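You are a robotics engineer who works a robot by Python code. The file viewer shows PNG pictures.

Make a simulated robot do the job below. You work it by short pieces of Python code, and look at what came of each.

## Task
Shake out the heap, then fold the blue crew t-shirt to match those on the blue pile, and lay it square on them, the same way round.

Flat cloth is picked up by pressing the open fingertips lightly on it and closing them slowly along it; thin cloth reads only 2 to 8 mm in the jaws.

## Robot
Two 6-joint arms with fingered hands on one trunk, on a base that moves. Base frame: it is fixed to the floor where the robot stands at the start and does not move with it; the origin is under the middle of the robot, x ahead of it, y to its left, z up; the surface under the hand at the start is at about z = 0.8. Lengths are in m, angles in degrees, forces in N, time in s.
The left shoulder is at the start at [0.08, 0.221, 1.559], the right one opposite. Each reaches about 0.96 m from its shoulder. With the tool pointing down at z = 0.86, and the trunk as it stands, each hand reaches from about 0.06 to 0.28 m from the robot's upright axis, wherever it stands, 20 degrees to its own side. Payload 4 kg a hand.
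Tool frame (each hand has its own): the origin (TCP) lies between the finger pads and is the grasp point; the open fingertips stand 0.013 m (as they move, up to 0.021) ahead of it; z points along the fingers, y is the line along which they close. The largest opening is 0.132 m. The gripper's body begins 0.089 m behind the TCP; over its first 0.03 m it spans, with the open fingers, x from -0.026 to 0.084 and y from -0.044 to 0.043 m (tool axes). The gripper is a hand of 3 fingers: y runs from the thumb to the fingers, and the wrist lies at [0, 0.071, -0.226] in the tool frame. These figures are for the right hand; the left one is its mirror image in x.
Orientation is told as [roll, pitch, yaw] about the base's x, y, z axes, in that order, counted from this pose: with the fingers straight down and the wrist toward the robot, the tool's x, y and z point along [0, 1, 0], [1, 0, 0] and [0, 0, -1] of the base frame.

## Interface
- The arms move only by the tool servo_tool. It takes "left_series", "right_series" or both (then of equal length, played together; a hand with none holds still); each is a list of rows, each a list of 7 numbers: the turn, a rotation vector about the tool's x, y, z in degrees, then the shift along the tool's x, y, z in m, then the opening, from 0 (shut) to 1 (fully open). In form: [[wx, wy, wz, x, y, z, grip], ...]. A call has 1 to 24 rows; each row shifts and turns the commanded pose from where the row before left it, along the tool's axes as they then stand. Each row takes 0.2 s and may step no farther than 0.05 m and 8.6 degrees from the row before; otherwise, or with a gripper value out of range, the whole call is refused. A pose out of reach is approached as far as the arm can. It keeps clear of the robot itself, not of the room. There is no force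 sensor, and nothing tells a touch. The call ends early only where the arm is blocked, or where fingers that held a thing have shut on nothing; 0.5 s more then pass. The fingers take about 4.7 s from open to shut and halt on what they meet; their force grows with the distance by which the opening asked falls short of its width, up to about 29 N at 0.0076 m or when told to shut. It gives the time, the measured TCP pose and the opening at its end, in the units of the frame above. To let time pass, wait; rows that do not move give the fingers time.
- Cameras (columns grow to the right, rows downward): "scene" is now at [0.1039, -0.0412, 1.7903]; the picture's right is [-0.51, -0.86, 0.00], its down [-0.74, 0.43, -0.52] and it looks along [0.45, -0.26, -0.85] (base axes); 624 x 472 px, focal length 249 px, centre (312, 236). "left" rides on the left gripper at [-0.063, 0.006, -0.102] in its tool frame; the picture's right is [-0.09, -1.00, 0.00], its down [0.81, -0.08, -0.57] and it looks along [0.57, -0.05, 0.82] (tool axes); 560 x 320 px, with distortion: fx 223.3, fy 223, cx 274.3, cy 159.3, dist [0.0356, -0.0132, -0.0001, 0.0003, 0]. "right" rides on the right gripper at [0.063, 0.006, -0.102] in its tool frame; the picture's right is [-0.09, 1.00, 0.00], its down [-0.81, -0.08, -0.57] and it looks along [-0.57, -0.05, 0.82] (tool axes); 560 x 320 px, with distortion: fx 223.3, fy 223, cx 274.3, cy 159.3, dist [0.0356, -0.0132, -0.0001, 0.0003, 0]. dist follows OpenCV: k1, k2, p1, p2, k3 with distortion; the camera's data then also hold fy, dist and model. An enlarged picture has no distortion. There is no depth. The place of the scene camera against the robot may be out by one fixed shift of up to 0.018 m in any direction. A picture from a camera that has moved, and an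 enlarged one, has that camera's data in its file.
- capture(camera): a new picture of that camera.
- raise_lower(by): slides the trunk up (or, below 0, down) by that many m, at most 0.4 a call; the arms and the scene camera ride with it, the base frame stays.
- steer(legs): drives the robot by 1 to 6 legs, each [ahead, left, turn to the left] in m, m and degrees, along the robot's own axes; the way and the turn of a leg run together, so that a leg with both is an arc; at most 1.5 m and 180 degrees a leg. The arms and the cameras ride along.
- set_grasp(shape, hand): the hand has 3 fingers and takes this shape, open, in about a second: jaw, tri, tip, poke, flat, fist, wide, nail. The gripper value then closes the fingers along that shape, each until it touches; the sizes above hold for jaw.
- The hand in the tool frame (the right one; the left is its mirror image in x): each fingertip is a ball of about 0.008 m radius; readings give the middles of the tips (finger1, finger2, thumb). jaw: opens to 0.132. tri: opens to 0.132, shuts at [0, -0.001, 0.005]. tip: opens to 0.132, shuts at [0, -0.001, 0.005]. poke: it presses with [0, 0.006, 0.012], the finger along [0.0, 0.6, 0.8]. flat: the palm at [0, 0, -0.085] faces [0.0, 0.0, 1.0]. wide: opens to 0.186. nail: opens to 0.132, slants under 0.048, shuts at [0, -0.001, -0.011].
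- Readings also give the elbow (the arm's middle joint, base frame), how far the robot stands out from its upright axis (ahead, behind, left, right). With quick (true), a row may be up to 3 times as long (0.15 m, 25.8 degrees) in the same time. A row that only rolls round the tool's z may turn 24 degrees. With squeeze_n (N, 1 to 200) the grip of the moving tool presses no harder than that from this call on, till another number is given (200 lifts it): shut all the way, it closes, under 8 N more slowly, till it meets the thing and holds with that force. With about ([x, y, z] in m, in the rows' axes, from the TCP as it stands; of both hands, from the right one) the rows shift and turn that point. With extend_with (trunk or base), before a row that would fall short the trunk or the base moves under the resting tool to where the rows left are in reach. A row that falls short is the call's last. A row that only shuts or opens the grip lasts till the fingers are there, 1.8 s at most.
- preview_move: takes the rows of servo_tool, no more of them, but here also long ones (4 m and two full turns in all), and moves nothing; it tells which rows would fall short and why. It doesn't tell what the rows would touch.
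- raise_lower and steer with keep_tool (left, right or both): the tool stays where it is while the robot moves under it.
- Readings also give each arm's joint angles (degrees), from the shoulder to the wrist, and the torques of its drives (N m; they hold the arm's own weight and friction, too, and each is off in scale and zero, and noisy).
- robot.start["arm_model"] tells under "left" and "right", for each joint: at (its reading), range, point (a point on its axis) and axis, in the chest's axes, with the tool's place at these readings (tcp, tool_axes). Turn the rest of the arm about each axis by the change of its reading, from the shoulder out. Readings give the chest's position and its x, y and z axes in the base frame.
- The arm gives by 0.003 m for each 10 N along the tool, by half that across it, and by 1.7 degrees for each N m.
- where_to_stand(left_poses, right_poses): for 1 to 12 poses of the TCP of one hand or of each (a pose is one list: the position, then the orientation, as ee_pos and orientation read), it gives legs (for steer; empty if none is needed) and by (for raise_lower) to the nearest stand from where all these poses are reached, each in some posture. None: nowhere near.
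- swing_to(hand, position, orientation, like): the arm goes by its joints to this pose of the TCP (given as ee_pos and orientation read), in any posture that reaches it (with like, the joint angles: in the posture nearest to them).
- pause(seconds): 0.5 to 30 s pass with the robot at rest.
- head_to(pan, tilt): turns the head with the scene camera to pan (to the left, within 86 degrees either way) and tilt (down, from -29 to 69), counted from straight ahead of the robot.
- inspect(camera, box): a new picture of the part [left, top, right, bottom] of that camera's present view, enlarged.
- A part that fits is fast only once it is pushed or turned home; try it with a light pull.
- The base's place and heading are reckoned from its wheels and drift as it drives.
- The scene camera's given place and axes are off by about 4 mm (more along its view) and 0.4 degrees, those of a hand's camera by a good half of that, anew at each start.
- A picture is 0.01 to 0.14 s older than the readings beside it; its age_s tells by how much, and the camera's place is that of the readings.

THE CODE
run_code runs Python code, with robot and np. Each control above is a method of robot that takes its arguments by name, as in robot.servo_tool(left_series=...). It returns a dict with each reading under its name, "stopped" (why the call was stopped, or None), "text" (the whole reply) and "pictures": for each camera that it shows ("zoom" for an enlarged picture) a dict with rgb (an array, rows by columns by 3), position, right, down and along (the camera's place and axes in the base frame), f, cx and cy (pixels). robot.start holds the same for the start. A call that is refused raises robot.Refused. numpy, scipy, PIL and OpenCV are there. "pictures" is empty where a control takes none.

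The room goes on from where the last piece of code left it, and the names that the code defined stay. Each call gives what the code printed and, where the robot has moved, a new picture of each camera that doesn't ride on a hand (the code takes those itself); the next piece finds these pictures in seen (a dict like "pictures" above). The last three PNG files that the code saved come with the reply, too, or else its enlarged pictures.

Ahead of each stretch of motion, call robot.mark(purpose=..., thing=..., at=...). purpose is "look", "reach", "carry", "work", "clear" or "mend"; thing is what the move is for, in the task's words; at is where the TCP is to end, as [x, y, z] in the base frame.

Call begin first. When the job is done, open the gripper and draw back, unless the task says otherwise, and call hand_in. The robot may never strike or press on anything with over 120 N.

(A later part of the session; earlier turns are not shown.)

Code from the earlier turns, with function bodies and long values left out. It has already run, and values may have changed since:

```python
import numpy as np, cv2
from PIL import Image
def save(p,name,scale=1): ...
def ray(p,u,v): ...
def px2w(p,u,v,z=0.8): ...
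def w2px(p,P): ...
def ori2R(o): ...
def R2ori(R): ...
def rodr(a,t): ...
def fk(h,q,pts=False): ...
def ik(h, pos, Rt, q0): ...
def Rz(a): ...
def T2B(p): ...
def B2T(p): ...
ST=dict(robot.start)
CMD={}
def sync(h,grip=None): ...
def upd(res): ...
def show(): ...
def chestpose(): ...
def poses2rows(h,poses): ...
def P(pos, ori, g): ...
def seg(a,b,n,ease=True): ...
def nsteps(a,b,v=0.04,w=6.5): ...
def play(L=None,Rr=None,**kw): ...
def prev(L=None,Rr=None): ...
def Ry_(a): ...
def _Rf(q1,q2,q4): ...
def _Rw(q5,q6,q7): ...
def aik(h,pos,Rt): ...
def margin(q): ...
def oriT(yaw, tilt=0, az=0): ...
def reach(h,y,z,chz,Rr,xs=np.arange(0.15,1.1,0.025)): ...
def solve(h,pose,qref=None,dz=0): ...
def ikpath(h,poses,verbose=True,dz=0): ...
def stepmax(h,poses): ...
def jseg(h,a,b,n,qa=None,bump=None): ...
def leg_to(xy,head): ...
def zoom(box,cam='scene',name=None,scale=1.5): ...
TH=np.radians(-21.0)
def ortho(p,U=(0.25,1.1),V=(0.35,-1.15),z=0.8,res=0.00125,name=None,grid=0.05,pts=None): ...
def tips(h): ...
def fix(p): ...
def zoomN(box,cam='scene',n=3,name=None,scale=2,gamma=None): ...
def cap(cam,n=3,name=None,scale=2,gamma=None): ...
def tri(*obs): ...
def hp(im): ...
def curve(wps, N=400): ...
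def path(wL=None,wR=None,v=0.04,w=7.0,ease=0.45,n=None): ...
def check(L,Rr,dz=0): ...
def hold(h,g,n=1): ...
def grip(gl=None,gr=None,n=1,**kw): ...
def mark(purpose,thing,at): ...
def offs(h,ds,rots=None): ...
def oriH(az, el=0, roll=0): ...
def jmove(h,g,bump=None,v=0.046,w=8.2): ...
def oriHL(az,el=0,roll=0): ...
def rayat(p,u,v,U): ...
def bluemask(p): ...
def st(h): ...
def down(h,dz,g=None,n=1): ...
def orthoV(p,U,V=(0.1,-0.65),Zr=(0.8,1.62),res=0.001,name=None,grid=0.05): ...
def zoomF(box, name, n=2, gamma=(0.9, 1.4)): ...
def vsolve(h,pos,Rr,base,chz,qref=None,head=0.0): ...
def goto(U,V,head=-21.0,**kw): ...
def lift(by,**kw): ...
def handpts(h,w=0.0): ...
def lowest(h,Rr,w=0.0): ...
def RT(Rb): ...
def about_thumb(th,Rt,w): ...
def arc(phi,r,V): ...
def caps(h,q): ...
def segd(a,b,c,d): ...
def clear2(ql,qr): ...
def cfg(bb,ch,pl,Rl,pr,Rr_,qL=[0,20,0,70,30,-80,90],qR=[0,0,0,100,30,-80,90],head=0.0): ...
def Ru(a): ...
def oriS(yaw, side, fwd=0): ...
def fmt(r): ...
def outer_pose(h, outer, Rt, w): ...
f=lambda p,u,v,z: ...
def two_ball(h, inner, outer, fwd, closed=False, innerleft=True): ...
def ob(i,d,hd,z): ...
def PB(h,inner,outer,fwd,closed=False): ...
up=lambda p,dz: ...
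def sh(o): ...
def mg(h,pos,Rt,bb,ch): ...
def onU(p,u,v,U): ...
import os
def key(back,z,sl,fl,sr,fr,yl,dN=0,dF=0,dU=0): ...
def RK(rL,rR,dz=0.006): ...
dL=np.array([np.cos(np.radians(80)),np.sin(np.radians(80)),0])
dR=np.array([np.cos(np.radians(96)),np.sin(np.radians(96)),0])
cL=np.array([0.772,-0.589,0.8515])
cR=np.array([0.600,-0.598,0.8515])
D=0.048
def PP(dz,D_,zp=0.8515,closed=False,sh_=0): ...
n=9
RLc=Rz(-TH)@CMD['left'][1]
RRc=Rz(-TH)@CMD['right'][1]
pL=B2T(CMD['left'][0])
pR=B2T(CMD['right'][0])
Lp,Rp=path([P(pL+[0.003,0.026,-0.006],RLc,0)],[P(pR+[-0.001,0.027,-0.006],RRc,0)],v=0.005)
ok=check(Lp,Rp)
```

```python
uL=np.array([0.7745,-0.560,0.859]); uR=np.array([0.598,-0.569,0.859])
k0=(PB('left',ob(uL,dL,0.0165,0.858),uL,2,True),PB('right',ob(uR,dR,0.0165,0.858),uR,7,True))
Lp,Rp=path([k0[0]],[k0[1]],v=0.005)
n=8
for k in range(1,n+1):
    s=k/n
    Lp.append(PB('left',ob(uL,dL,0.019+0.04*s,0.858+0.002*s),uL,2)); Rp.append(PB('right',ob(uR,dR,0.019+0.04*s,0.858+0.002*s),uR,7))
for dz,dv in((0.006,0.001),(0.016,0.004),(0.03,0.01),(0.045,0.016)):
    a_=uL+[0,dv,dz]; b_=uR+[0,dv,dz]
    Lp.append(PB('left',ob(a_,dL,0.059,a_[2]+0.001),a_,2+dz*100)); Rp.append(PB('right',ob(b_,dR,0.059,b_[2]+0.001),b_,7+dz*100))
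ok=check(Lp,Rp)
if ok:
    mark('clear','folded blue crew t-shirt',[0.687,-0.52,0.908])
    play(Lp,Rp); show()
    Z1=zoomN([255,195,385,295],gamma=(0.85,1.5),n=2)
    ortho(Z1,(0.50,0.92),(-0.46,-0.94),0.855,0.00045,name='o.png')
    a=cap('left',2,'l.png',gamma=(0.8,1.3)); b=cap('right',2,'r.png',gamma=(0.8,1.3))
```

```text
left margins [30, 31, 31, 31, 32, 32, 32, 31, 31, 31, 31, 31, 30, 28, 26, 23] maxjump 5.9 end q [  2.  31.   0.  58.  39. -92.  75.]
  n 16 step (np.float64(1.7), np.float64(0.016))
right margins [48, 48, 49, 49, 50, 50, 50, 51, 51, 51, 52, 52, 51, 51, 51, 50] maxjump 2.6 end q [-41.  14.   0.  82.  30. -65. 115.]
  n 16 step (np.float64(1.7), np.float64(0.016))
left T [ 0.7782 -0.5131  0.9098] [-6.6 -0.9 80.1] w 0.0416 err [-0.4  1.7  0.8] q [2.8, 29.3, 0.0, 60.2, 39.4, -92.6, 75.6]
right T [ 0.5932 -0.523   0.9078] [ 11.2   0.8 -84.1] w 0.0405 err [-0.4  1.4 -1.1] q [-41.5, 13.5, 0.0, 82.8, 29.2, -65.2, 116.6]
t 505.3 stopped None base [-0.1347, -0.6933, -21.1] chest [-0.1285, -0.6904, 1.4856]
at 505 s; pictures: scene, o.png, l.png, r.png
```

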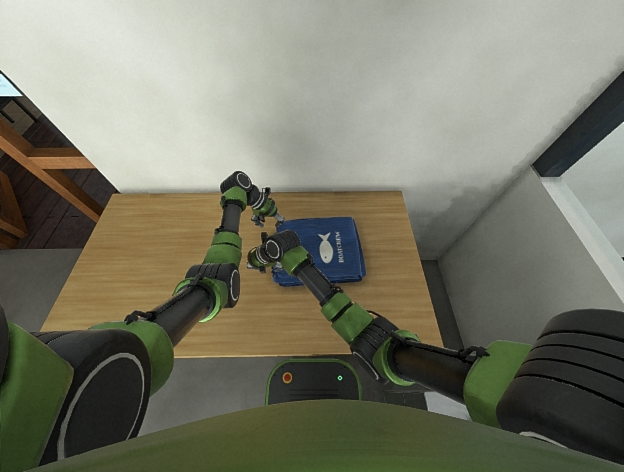

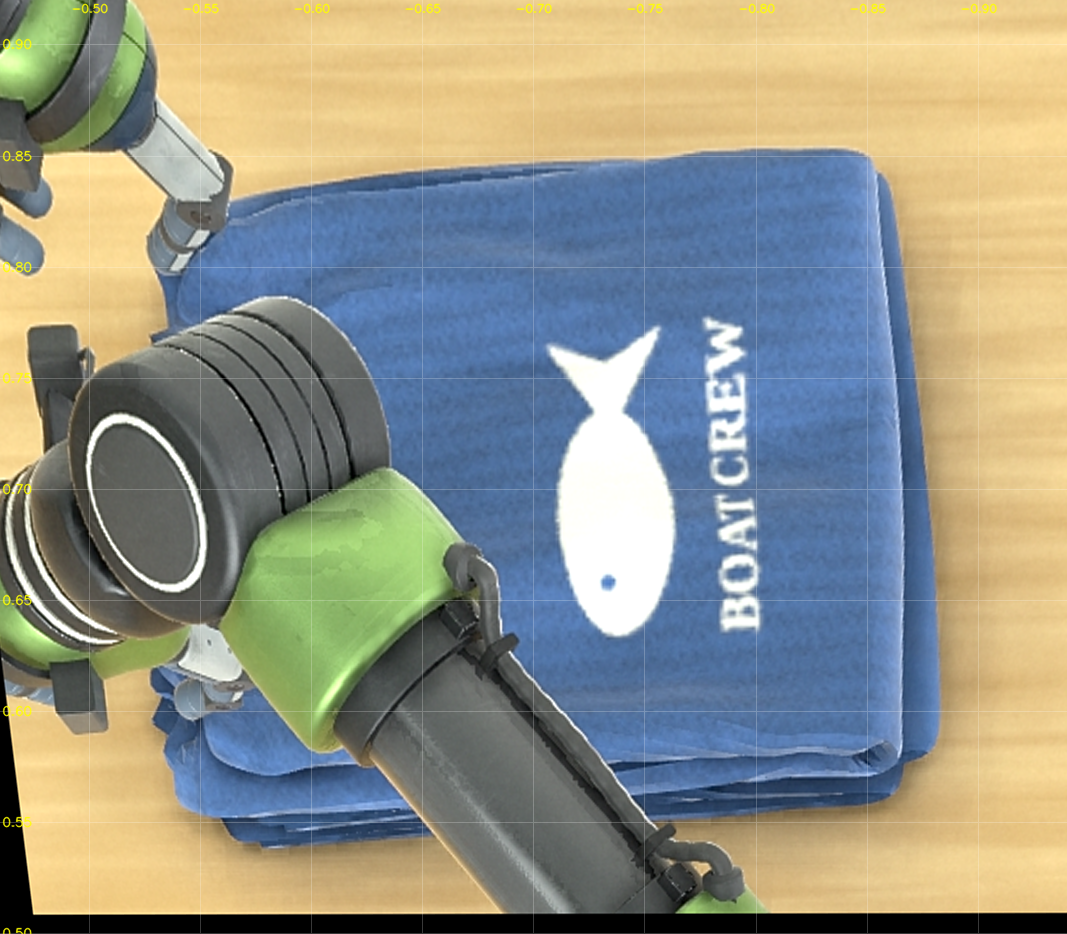

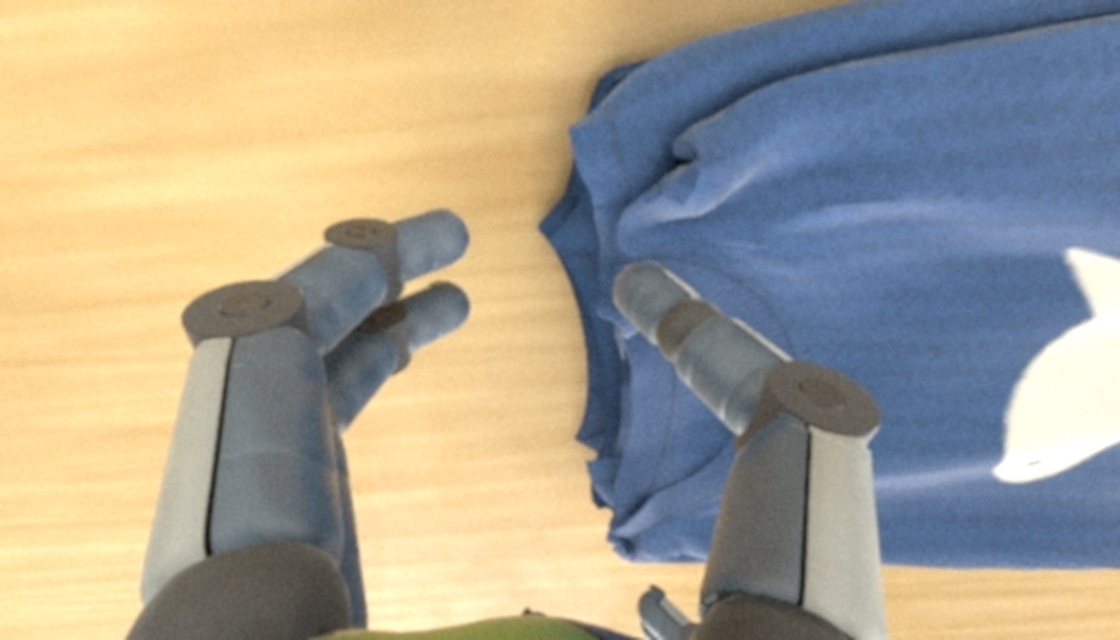

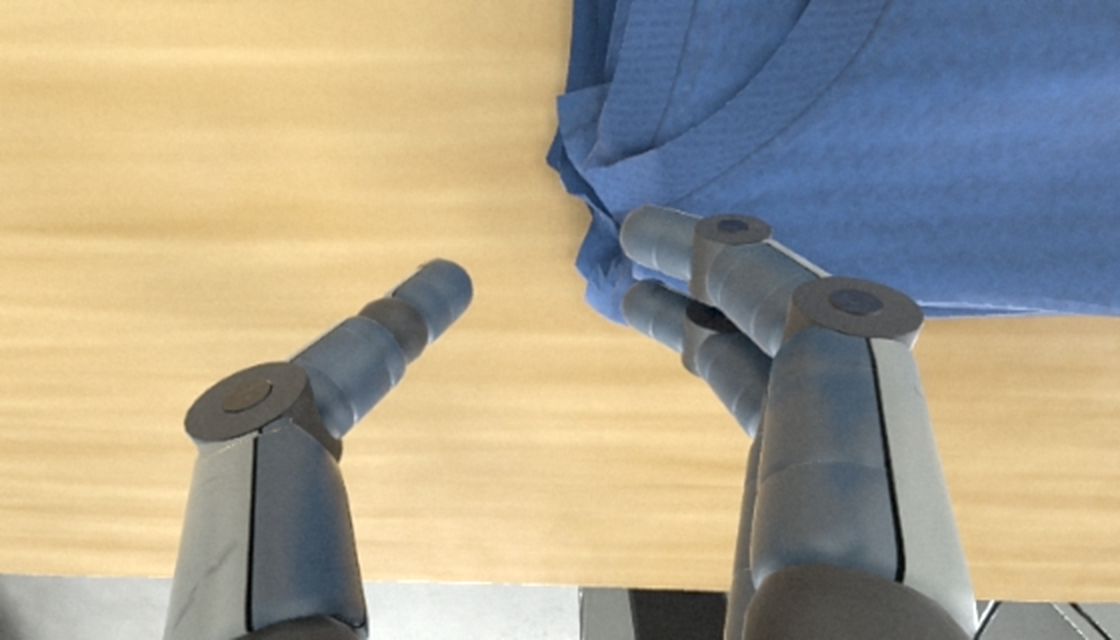

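```python
ims=[]
a=cap('left',3,gamma=(0.8,1.3)); b=cap('right',3,gamma=(0.8,1.3))
for k,p in enumerate((a,b)):
    ortho(p,(0.53,0.88),(-0.47,-0.71),0.85,0.0004,name='t%d.png'%k,grid=0.02); ims.append(np.asarray(Image.open('t%d.png'%k)))
for k in range(2): os.remove('t%d.png'%k)
Image.fromarray(np.hstack(ims)).save('o2.png')
print({k:v for k,v in ST.items() if 'elbow' in k or 'stands' in k or 'out' in k})
```

```text
{'left_elbow': [0.227, -0.58, 1.177], 'right_elbow': [-0.02, -0.881, 1.13], 'stands out': [0.73, 0.29, 0.3, 0.32], "left joints allow a turn about the tool's z of": [120.0, -80.0], "right joints allow a turn about the tool's z of": [40.0, -80.0]}
at 505 s; pictures: o2.png
```

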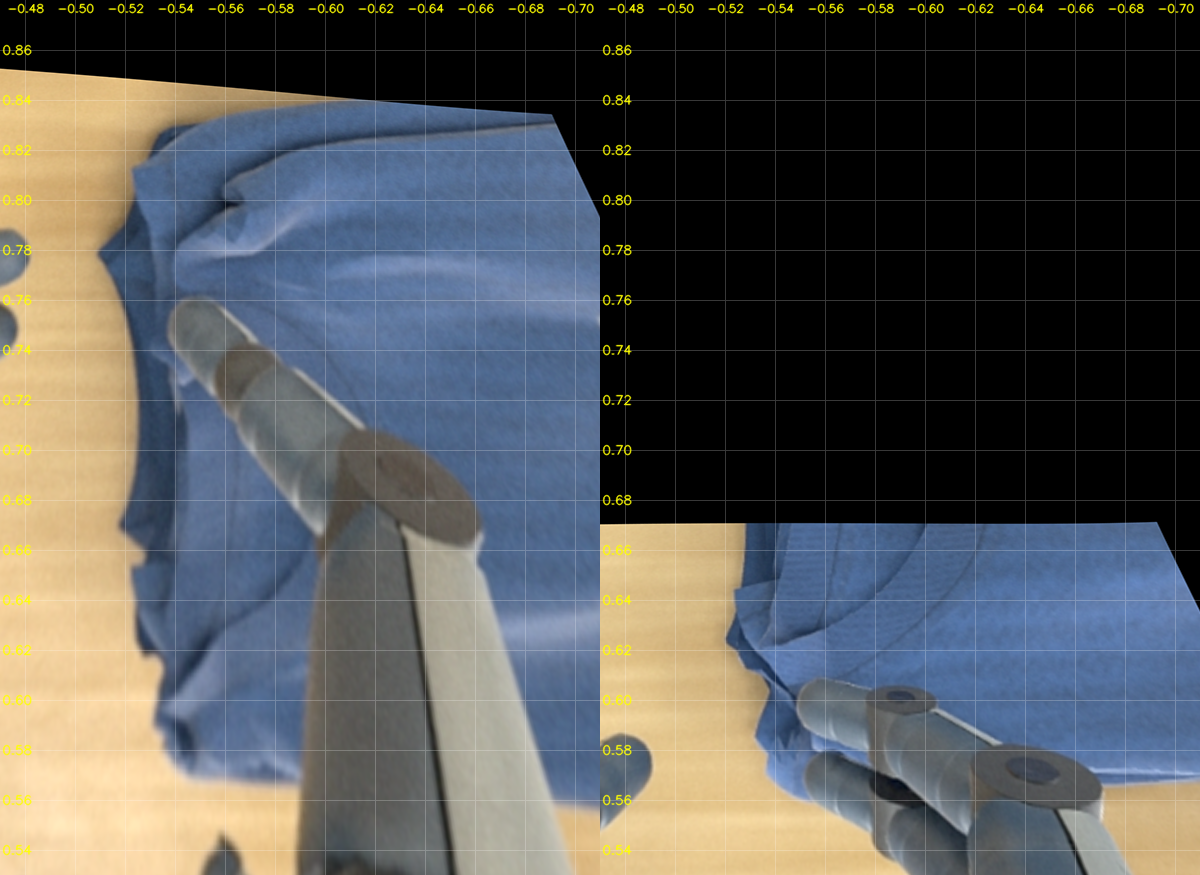

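```python
wl=[P([0.72,-0.47,0.96],oriS(80,0,14),0.6),P([0.55,-0.38,1.02],oriS(78,0,25),1)]
wr=[P([0.54,-0.64,0.99],oriS(-84,3,16),0.6),P([0.47,-0.95,1.02],oriS(-82,10,25),1)]
Lp,Rp=path(wl,wr,v=0.032,w=5)
ok=check(Lp,Rp); prev(Lp,Rp)
```

```text
left margins [22, 20, 18, 16, 15, 13, 11, 9, 8, 6, 5, 3, 2, 0, -1, -2, -3] maxjump 6.2 end q [  31.   -8.    0.  125.   47. -118.   61.]
  n 17 step (np.float64(1.6), np.float64(0.02))
right margins [48, 46, 42, 39, 34, 29, 24, 21, 17, 15, 13, 11, 11, 10, 4, -1, -4] maxjump 9.0 end q [  39.  -21.    0.  133.   58. -119.   63.]
  n 17 step (np.float64(1.2), np.float64(0.03))
left hand would fall short: row 15, 16 (row 15: joint 5 at its end (1 is at the shoulder); short by 0.011 m and 0.0 degrees; the last pose is in reach with the trunk moved by 0.05 m; with extend_with the robot looks for a place from which the rows are in reach)
right hand would fall short: row 14, 15, 16, 17 (row 14: the arm would meet the robot's body; short by 0.015 m and 0.0 degrees; the last pose is in reach with the trunk moved by 0.05 m; with extend_with the robot looks for a place from which the rows are in reach)
left fingertips at the last pose, as now bent (base frame): [[0.403, -0.533, 1.023], [0.385, -0.521, 1.013], [0.362, -0.577, 1.013]]
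right fingertips at the last pose, as no
at 505 s; pictures: scene
```

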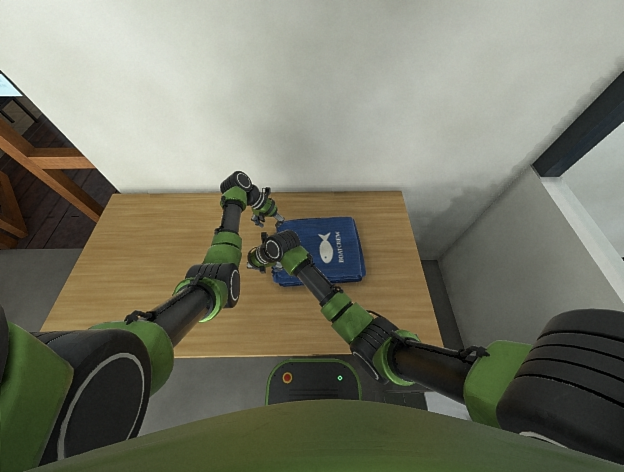

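```python
qL=ST['left_joint angles']; qR=ST['right_joint angles']; bb=(0.123,-0.696); ch=1.4856
for pos in([0.62,-0.36,0.96],[0.58,-0.36,0.95],[0.65,-0.33,0.97]):
    print(pos,[(y,s,fl,mg('left',pos,oriS(y,s,fl),bb,ch)) for y in(80,95) for s in(0,-15) for fl in(25,35)])
for pos in([0.47,-0.95,0.95],[0.52,-0.99,0.96],[0.56,-1.0,0.97],[0.45,-0.8,0.94]):
    print(pos,[(y,s,fl,mg('right',pos,oriS(y,s,fl),bb,ch)) for y in(-84,-100) for s in(5,20) for fl in(25,35)])
```

```text
[0.62, -0.36, 0.96] [(80, 0, 25, 7), (80, 0, 35, 14), (80, -15, 25, 2), (80, -15, 35, 8), (95, 0, 25, 15), (95, 0, 35, 21), (95, -15, 25, 10), (95, -15, 35, 16)]
[0.58, -0.36, 0.95] [(80, 0, 25, 6), (80, 0, 35, 12), (80, -15, 25, 0), (80, -15, 35, 6), (95, 0, 25, 14), (95, 0, 35, 19), (95, -15, 25, 8), (95, -15, 35, 12)]
[0.65, -0.33, 0.97] [(80, 0, 25, 5), (80, 0, 35, 12), (80, -15, 25, 2), (80, -15, 35, 7), (95, 0, 25, 14), (95, 0, 35, 19), (95, -15, 25, 9), (95, -15, 35, 15)]
[0.47, -0.95, 0.95] [(-84, 5, 25, 8), (-84, 5, 35, 13), (-84, 20, 25, -1), (-84, 20, 35, 2), (-100, 5, 25, 17), (-100, 5, 35, 20), (-100, 20, 25, 6), (-100, 20, 35, 9)]
[0.52, -0.99, 0.96] [(-84, 5, 25, 5), (-84, 5, 35, 10), (-84, 20, 25, -2), (-84, 20, 35, 3), (-100, 5, 25, 13), (-100, 5, 35, 18), (-100, 20, 25, 6), (-100, 20, 35, 10)]
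[0.56, -1.0, 0.97] [(-84, 5, 25, 5), (-84, 5, 35, 12), (-84, 20, 25, 0), (-84, 20, 35, 5), (-100, 5, 25, 14), (-100, 5, 35, 20), (-100, 20, 25, 9), (-100, 20, 35, 13)]
[0.45, -0.8, 0.94] [(-84, 5, 25, 19), (-84, 5, 35, 19), (-84, 20, 25, 24), (-84, 20, 35, 24), (-100, 5, 25, 19), (-100, 5, 35, 20), (-100, 20, 25, 24), (-100, 20, 35, 24)]
at 505 s; pictures: none, as the robot has not moved
```

```python
wl=[P([0.73,-0.46,0.95],oriS(87,0,18),0.6),P([0.61,-0.35,0.98],oriS(97,0,35),1)]
wr=[P([0.54,-0.64,0.975],oriS(-90,3,20),0.6),P([0.48,-0.95,0.98],oriS(-100,4,33),1)]
Lp,Rp=path(wl,wr,v=0.03,w=5)
ok=check(Lp,Rp); prev(Lp,Rp)
qe=ikpath('right',Rp,verbose=False)[-1]
ext=lambda q:min(min(a_[1],b_[1])-r for n_,a_,b_,r in caps('right',q))
print('right extent',ext(qe),'earlier',ext(np.array([28.5,-4.9,0,137.4,64.7,-111.1,81.7])))
if ok and ext(qe)>ext(np.array([28.5,-4.9,0,137.4,64.7,-111.1,81.7]))-0.02:
    mark('clear','folded blue crew t-shirt',[0.48,-0.95,0.98])
    play(Lp,Rp); show()
    Z1=zoomN([255,200,385,298],name='z1.png',gamma=(0.85,1.5),n=4)
    ortho(Z1,(0.50,0.92),(-0.46,-0.94),0.85,0.00045,name='o.png')
```

```text
left margins [23, 22, 21, 21, 21, 21, 21, 21, 21, 21, 20, 20, 20, 20, 20, 19, 19] maxjump 6.5 end q [ 35.  -7.   0. 112.  55. -96.  60.]
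  n 17 step (np.float64(2.9), np.float64(0.017))
right margins [49, 48, 46, 39, 33, 29, 25, 22, 19, 17, 16, 15, 15, 15, 16, 17, 18] maxjump 10.2 end q [ 40. -30.   0. 129.  58. -97.  58.]
  n 17 step (np.float64(2.3), np.float64(0.03))
right hand would fall short: row 14, 15, 16, 17 (row 14: the arm would meet the robot's body; short by 0.02 m and 1.0 degrees; the last pose is in reach with the trunk moved by -0.55 m; with extend_with the robot looks for a place from which the rows are in reach)
left fingertips at the last pose, as now bent (base frame): [[0.463, -0.519, 0.98], [0.444, -0.515, 0.967], [0.438, -0.574, 0.978]]
right fingertips at the last pose, as now bent (base frame): [[0.104, -1.089, 0.977], [0.088, -1.078, 0.964], [0.125, -1.033, 0.981]]
right extent -0.3990180772531449 earlier -0.41304166849653695
left T [ 0.6337 -0.3699  0.9783] [-31.5   2.8  94.4] w 0.1265 err [ 15.  -27.   -1.7] q [29.2, -4.1, 0.0, 110.2, 51.6, -95.5, 64.5]
right T [ 0.4868 -0.8629  0.9796] [ 29.    7.6 -96.4] w 0.1244 err [37.5 78.9 -0.4] q [11.9, -34.0, 0.0, 132.4, 50.9, -77.6, 73.6]
t 509.0 stopped None base [-0.1346, -0.6933, -21.1] chest [-0.1311, -0.6902, 1.4857]
at 509 s; pictures: scene, z1.png, o.png
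```

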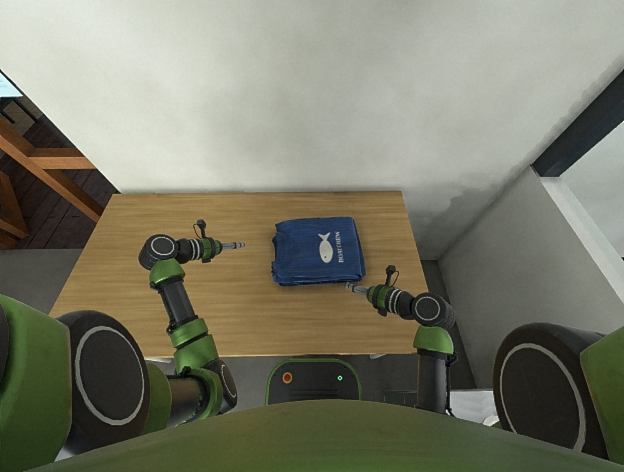

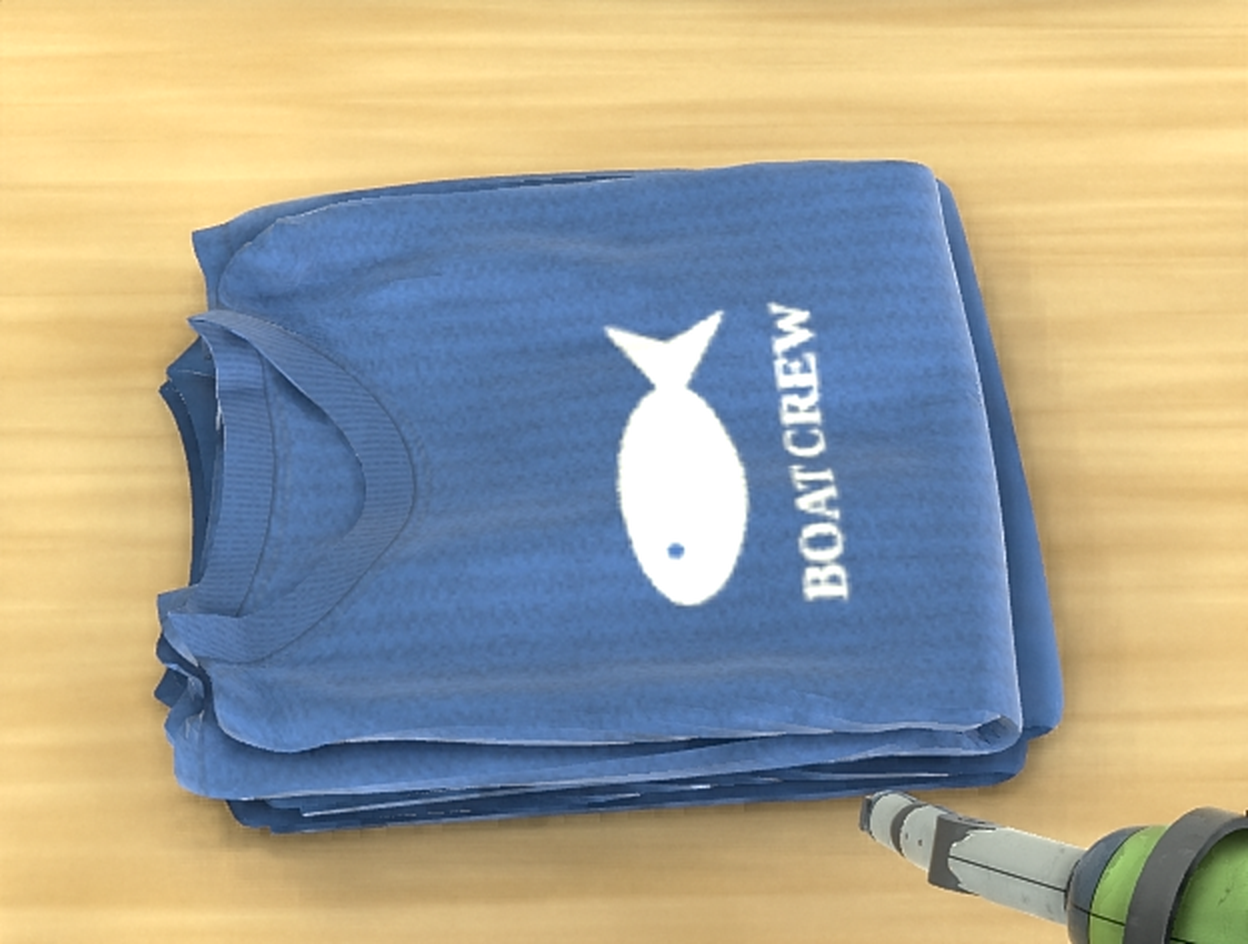

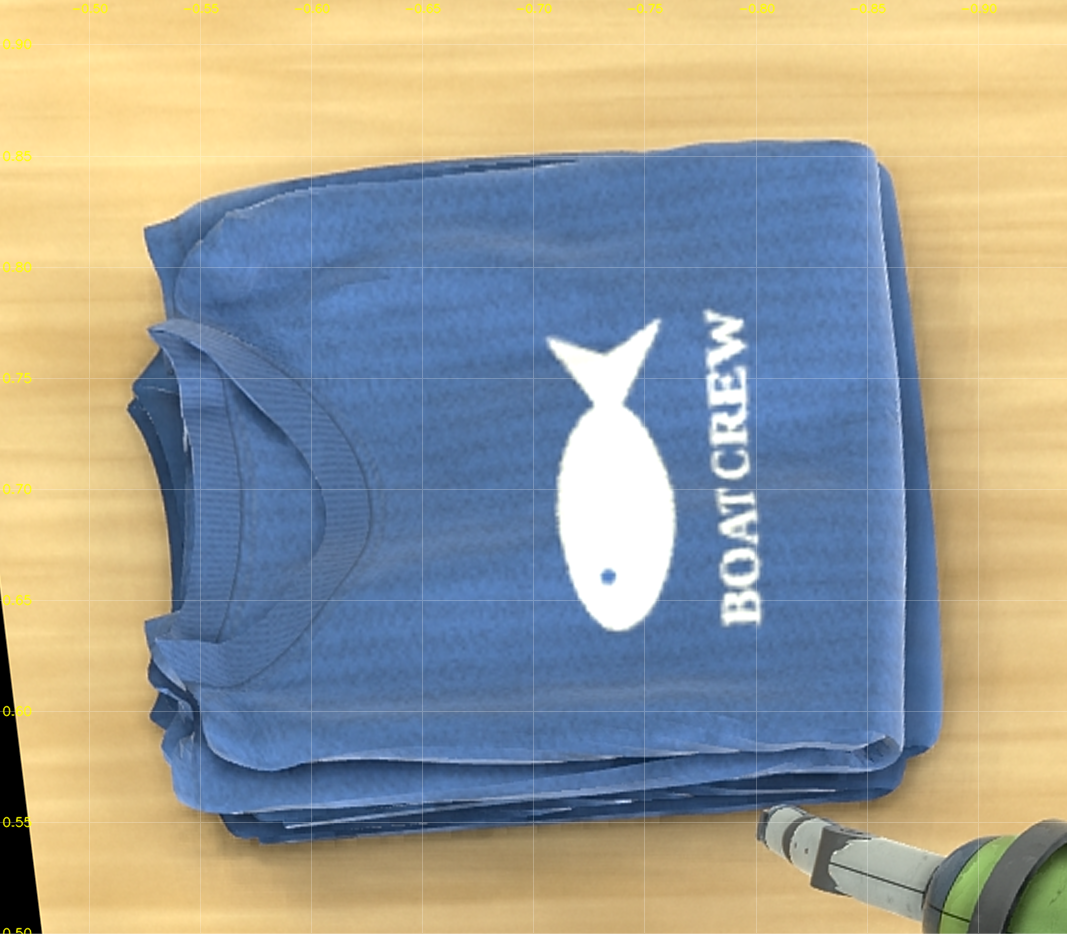

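Request:
hand_in()

```text
Handed in.
```

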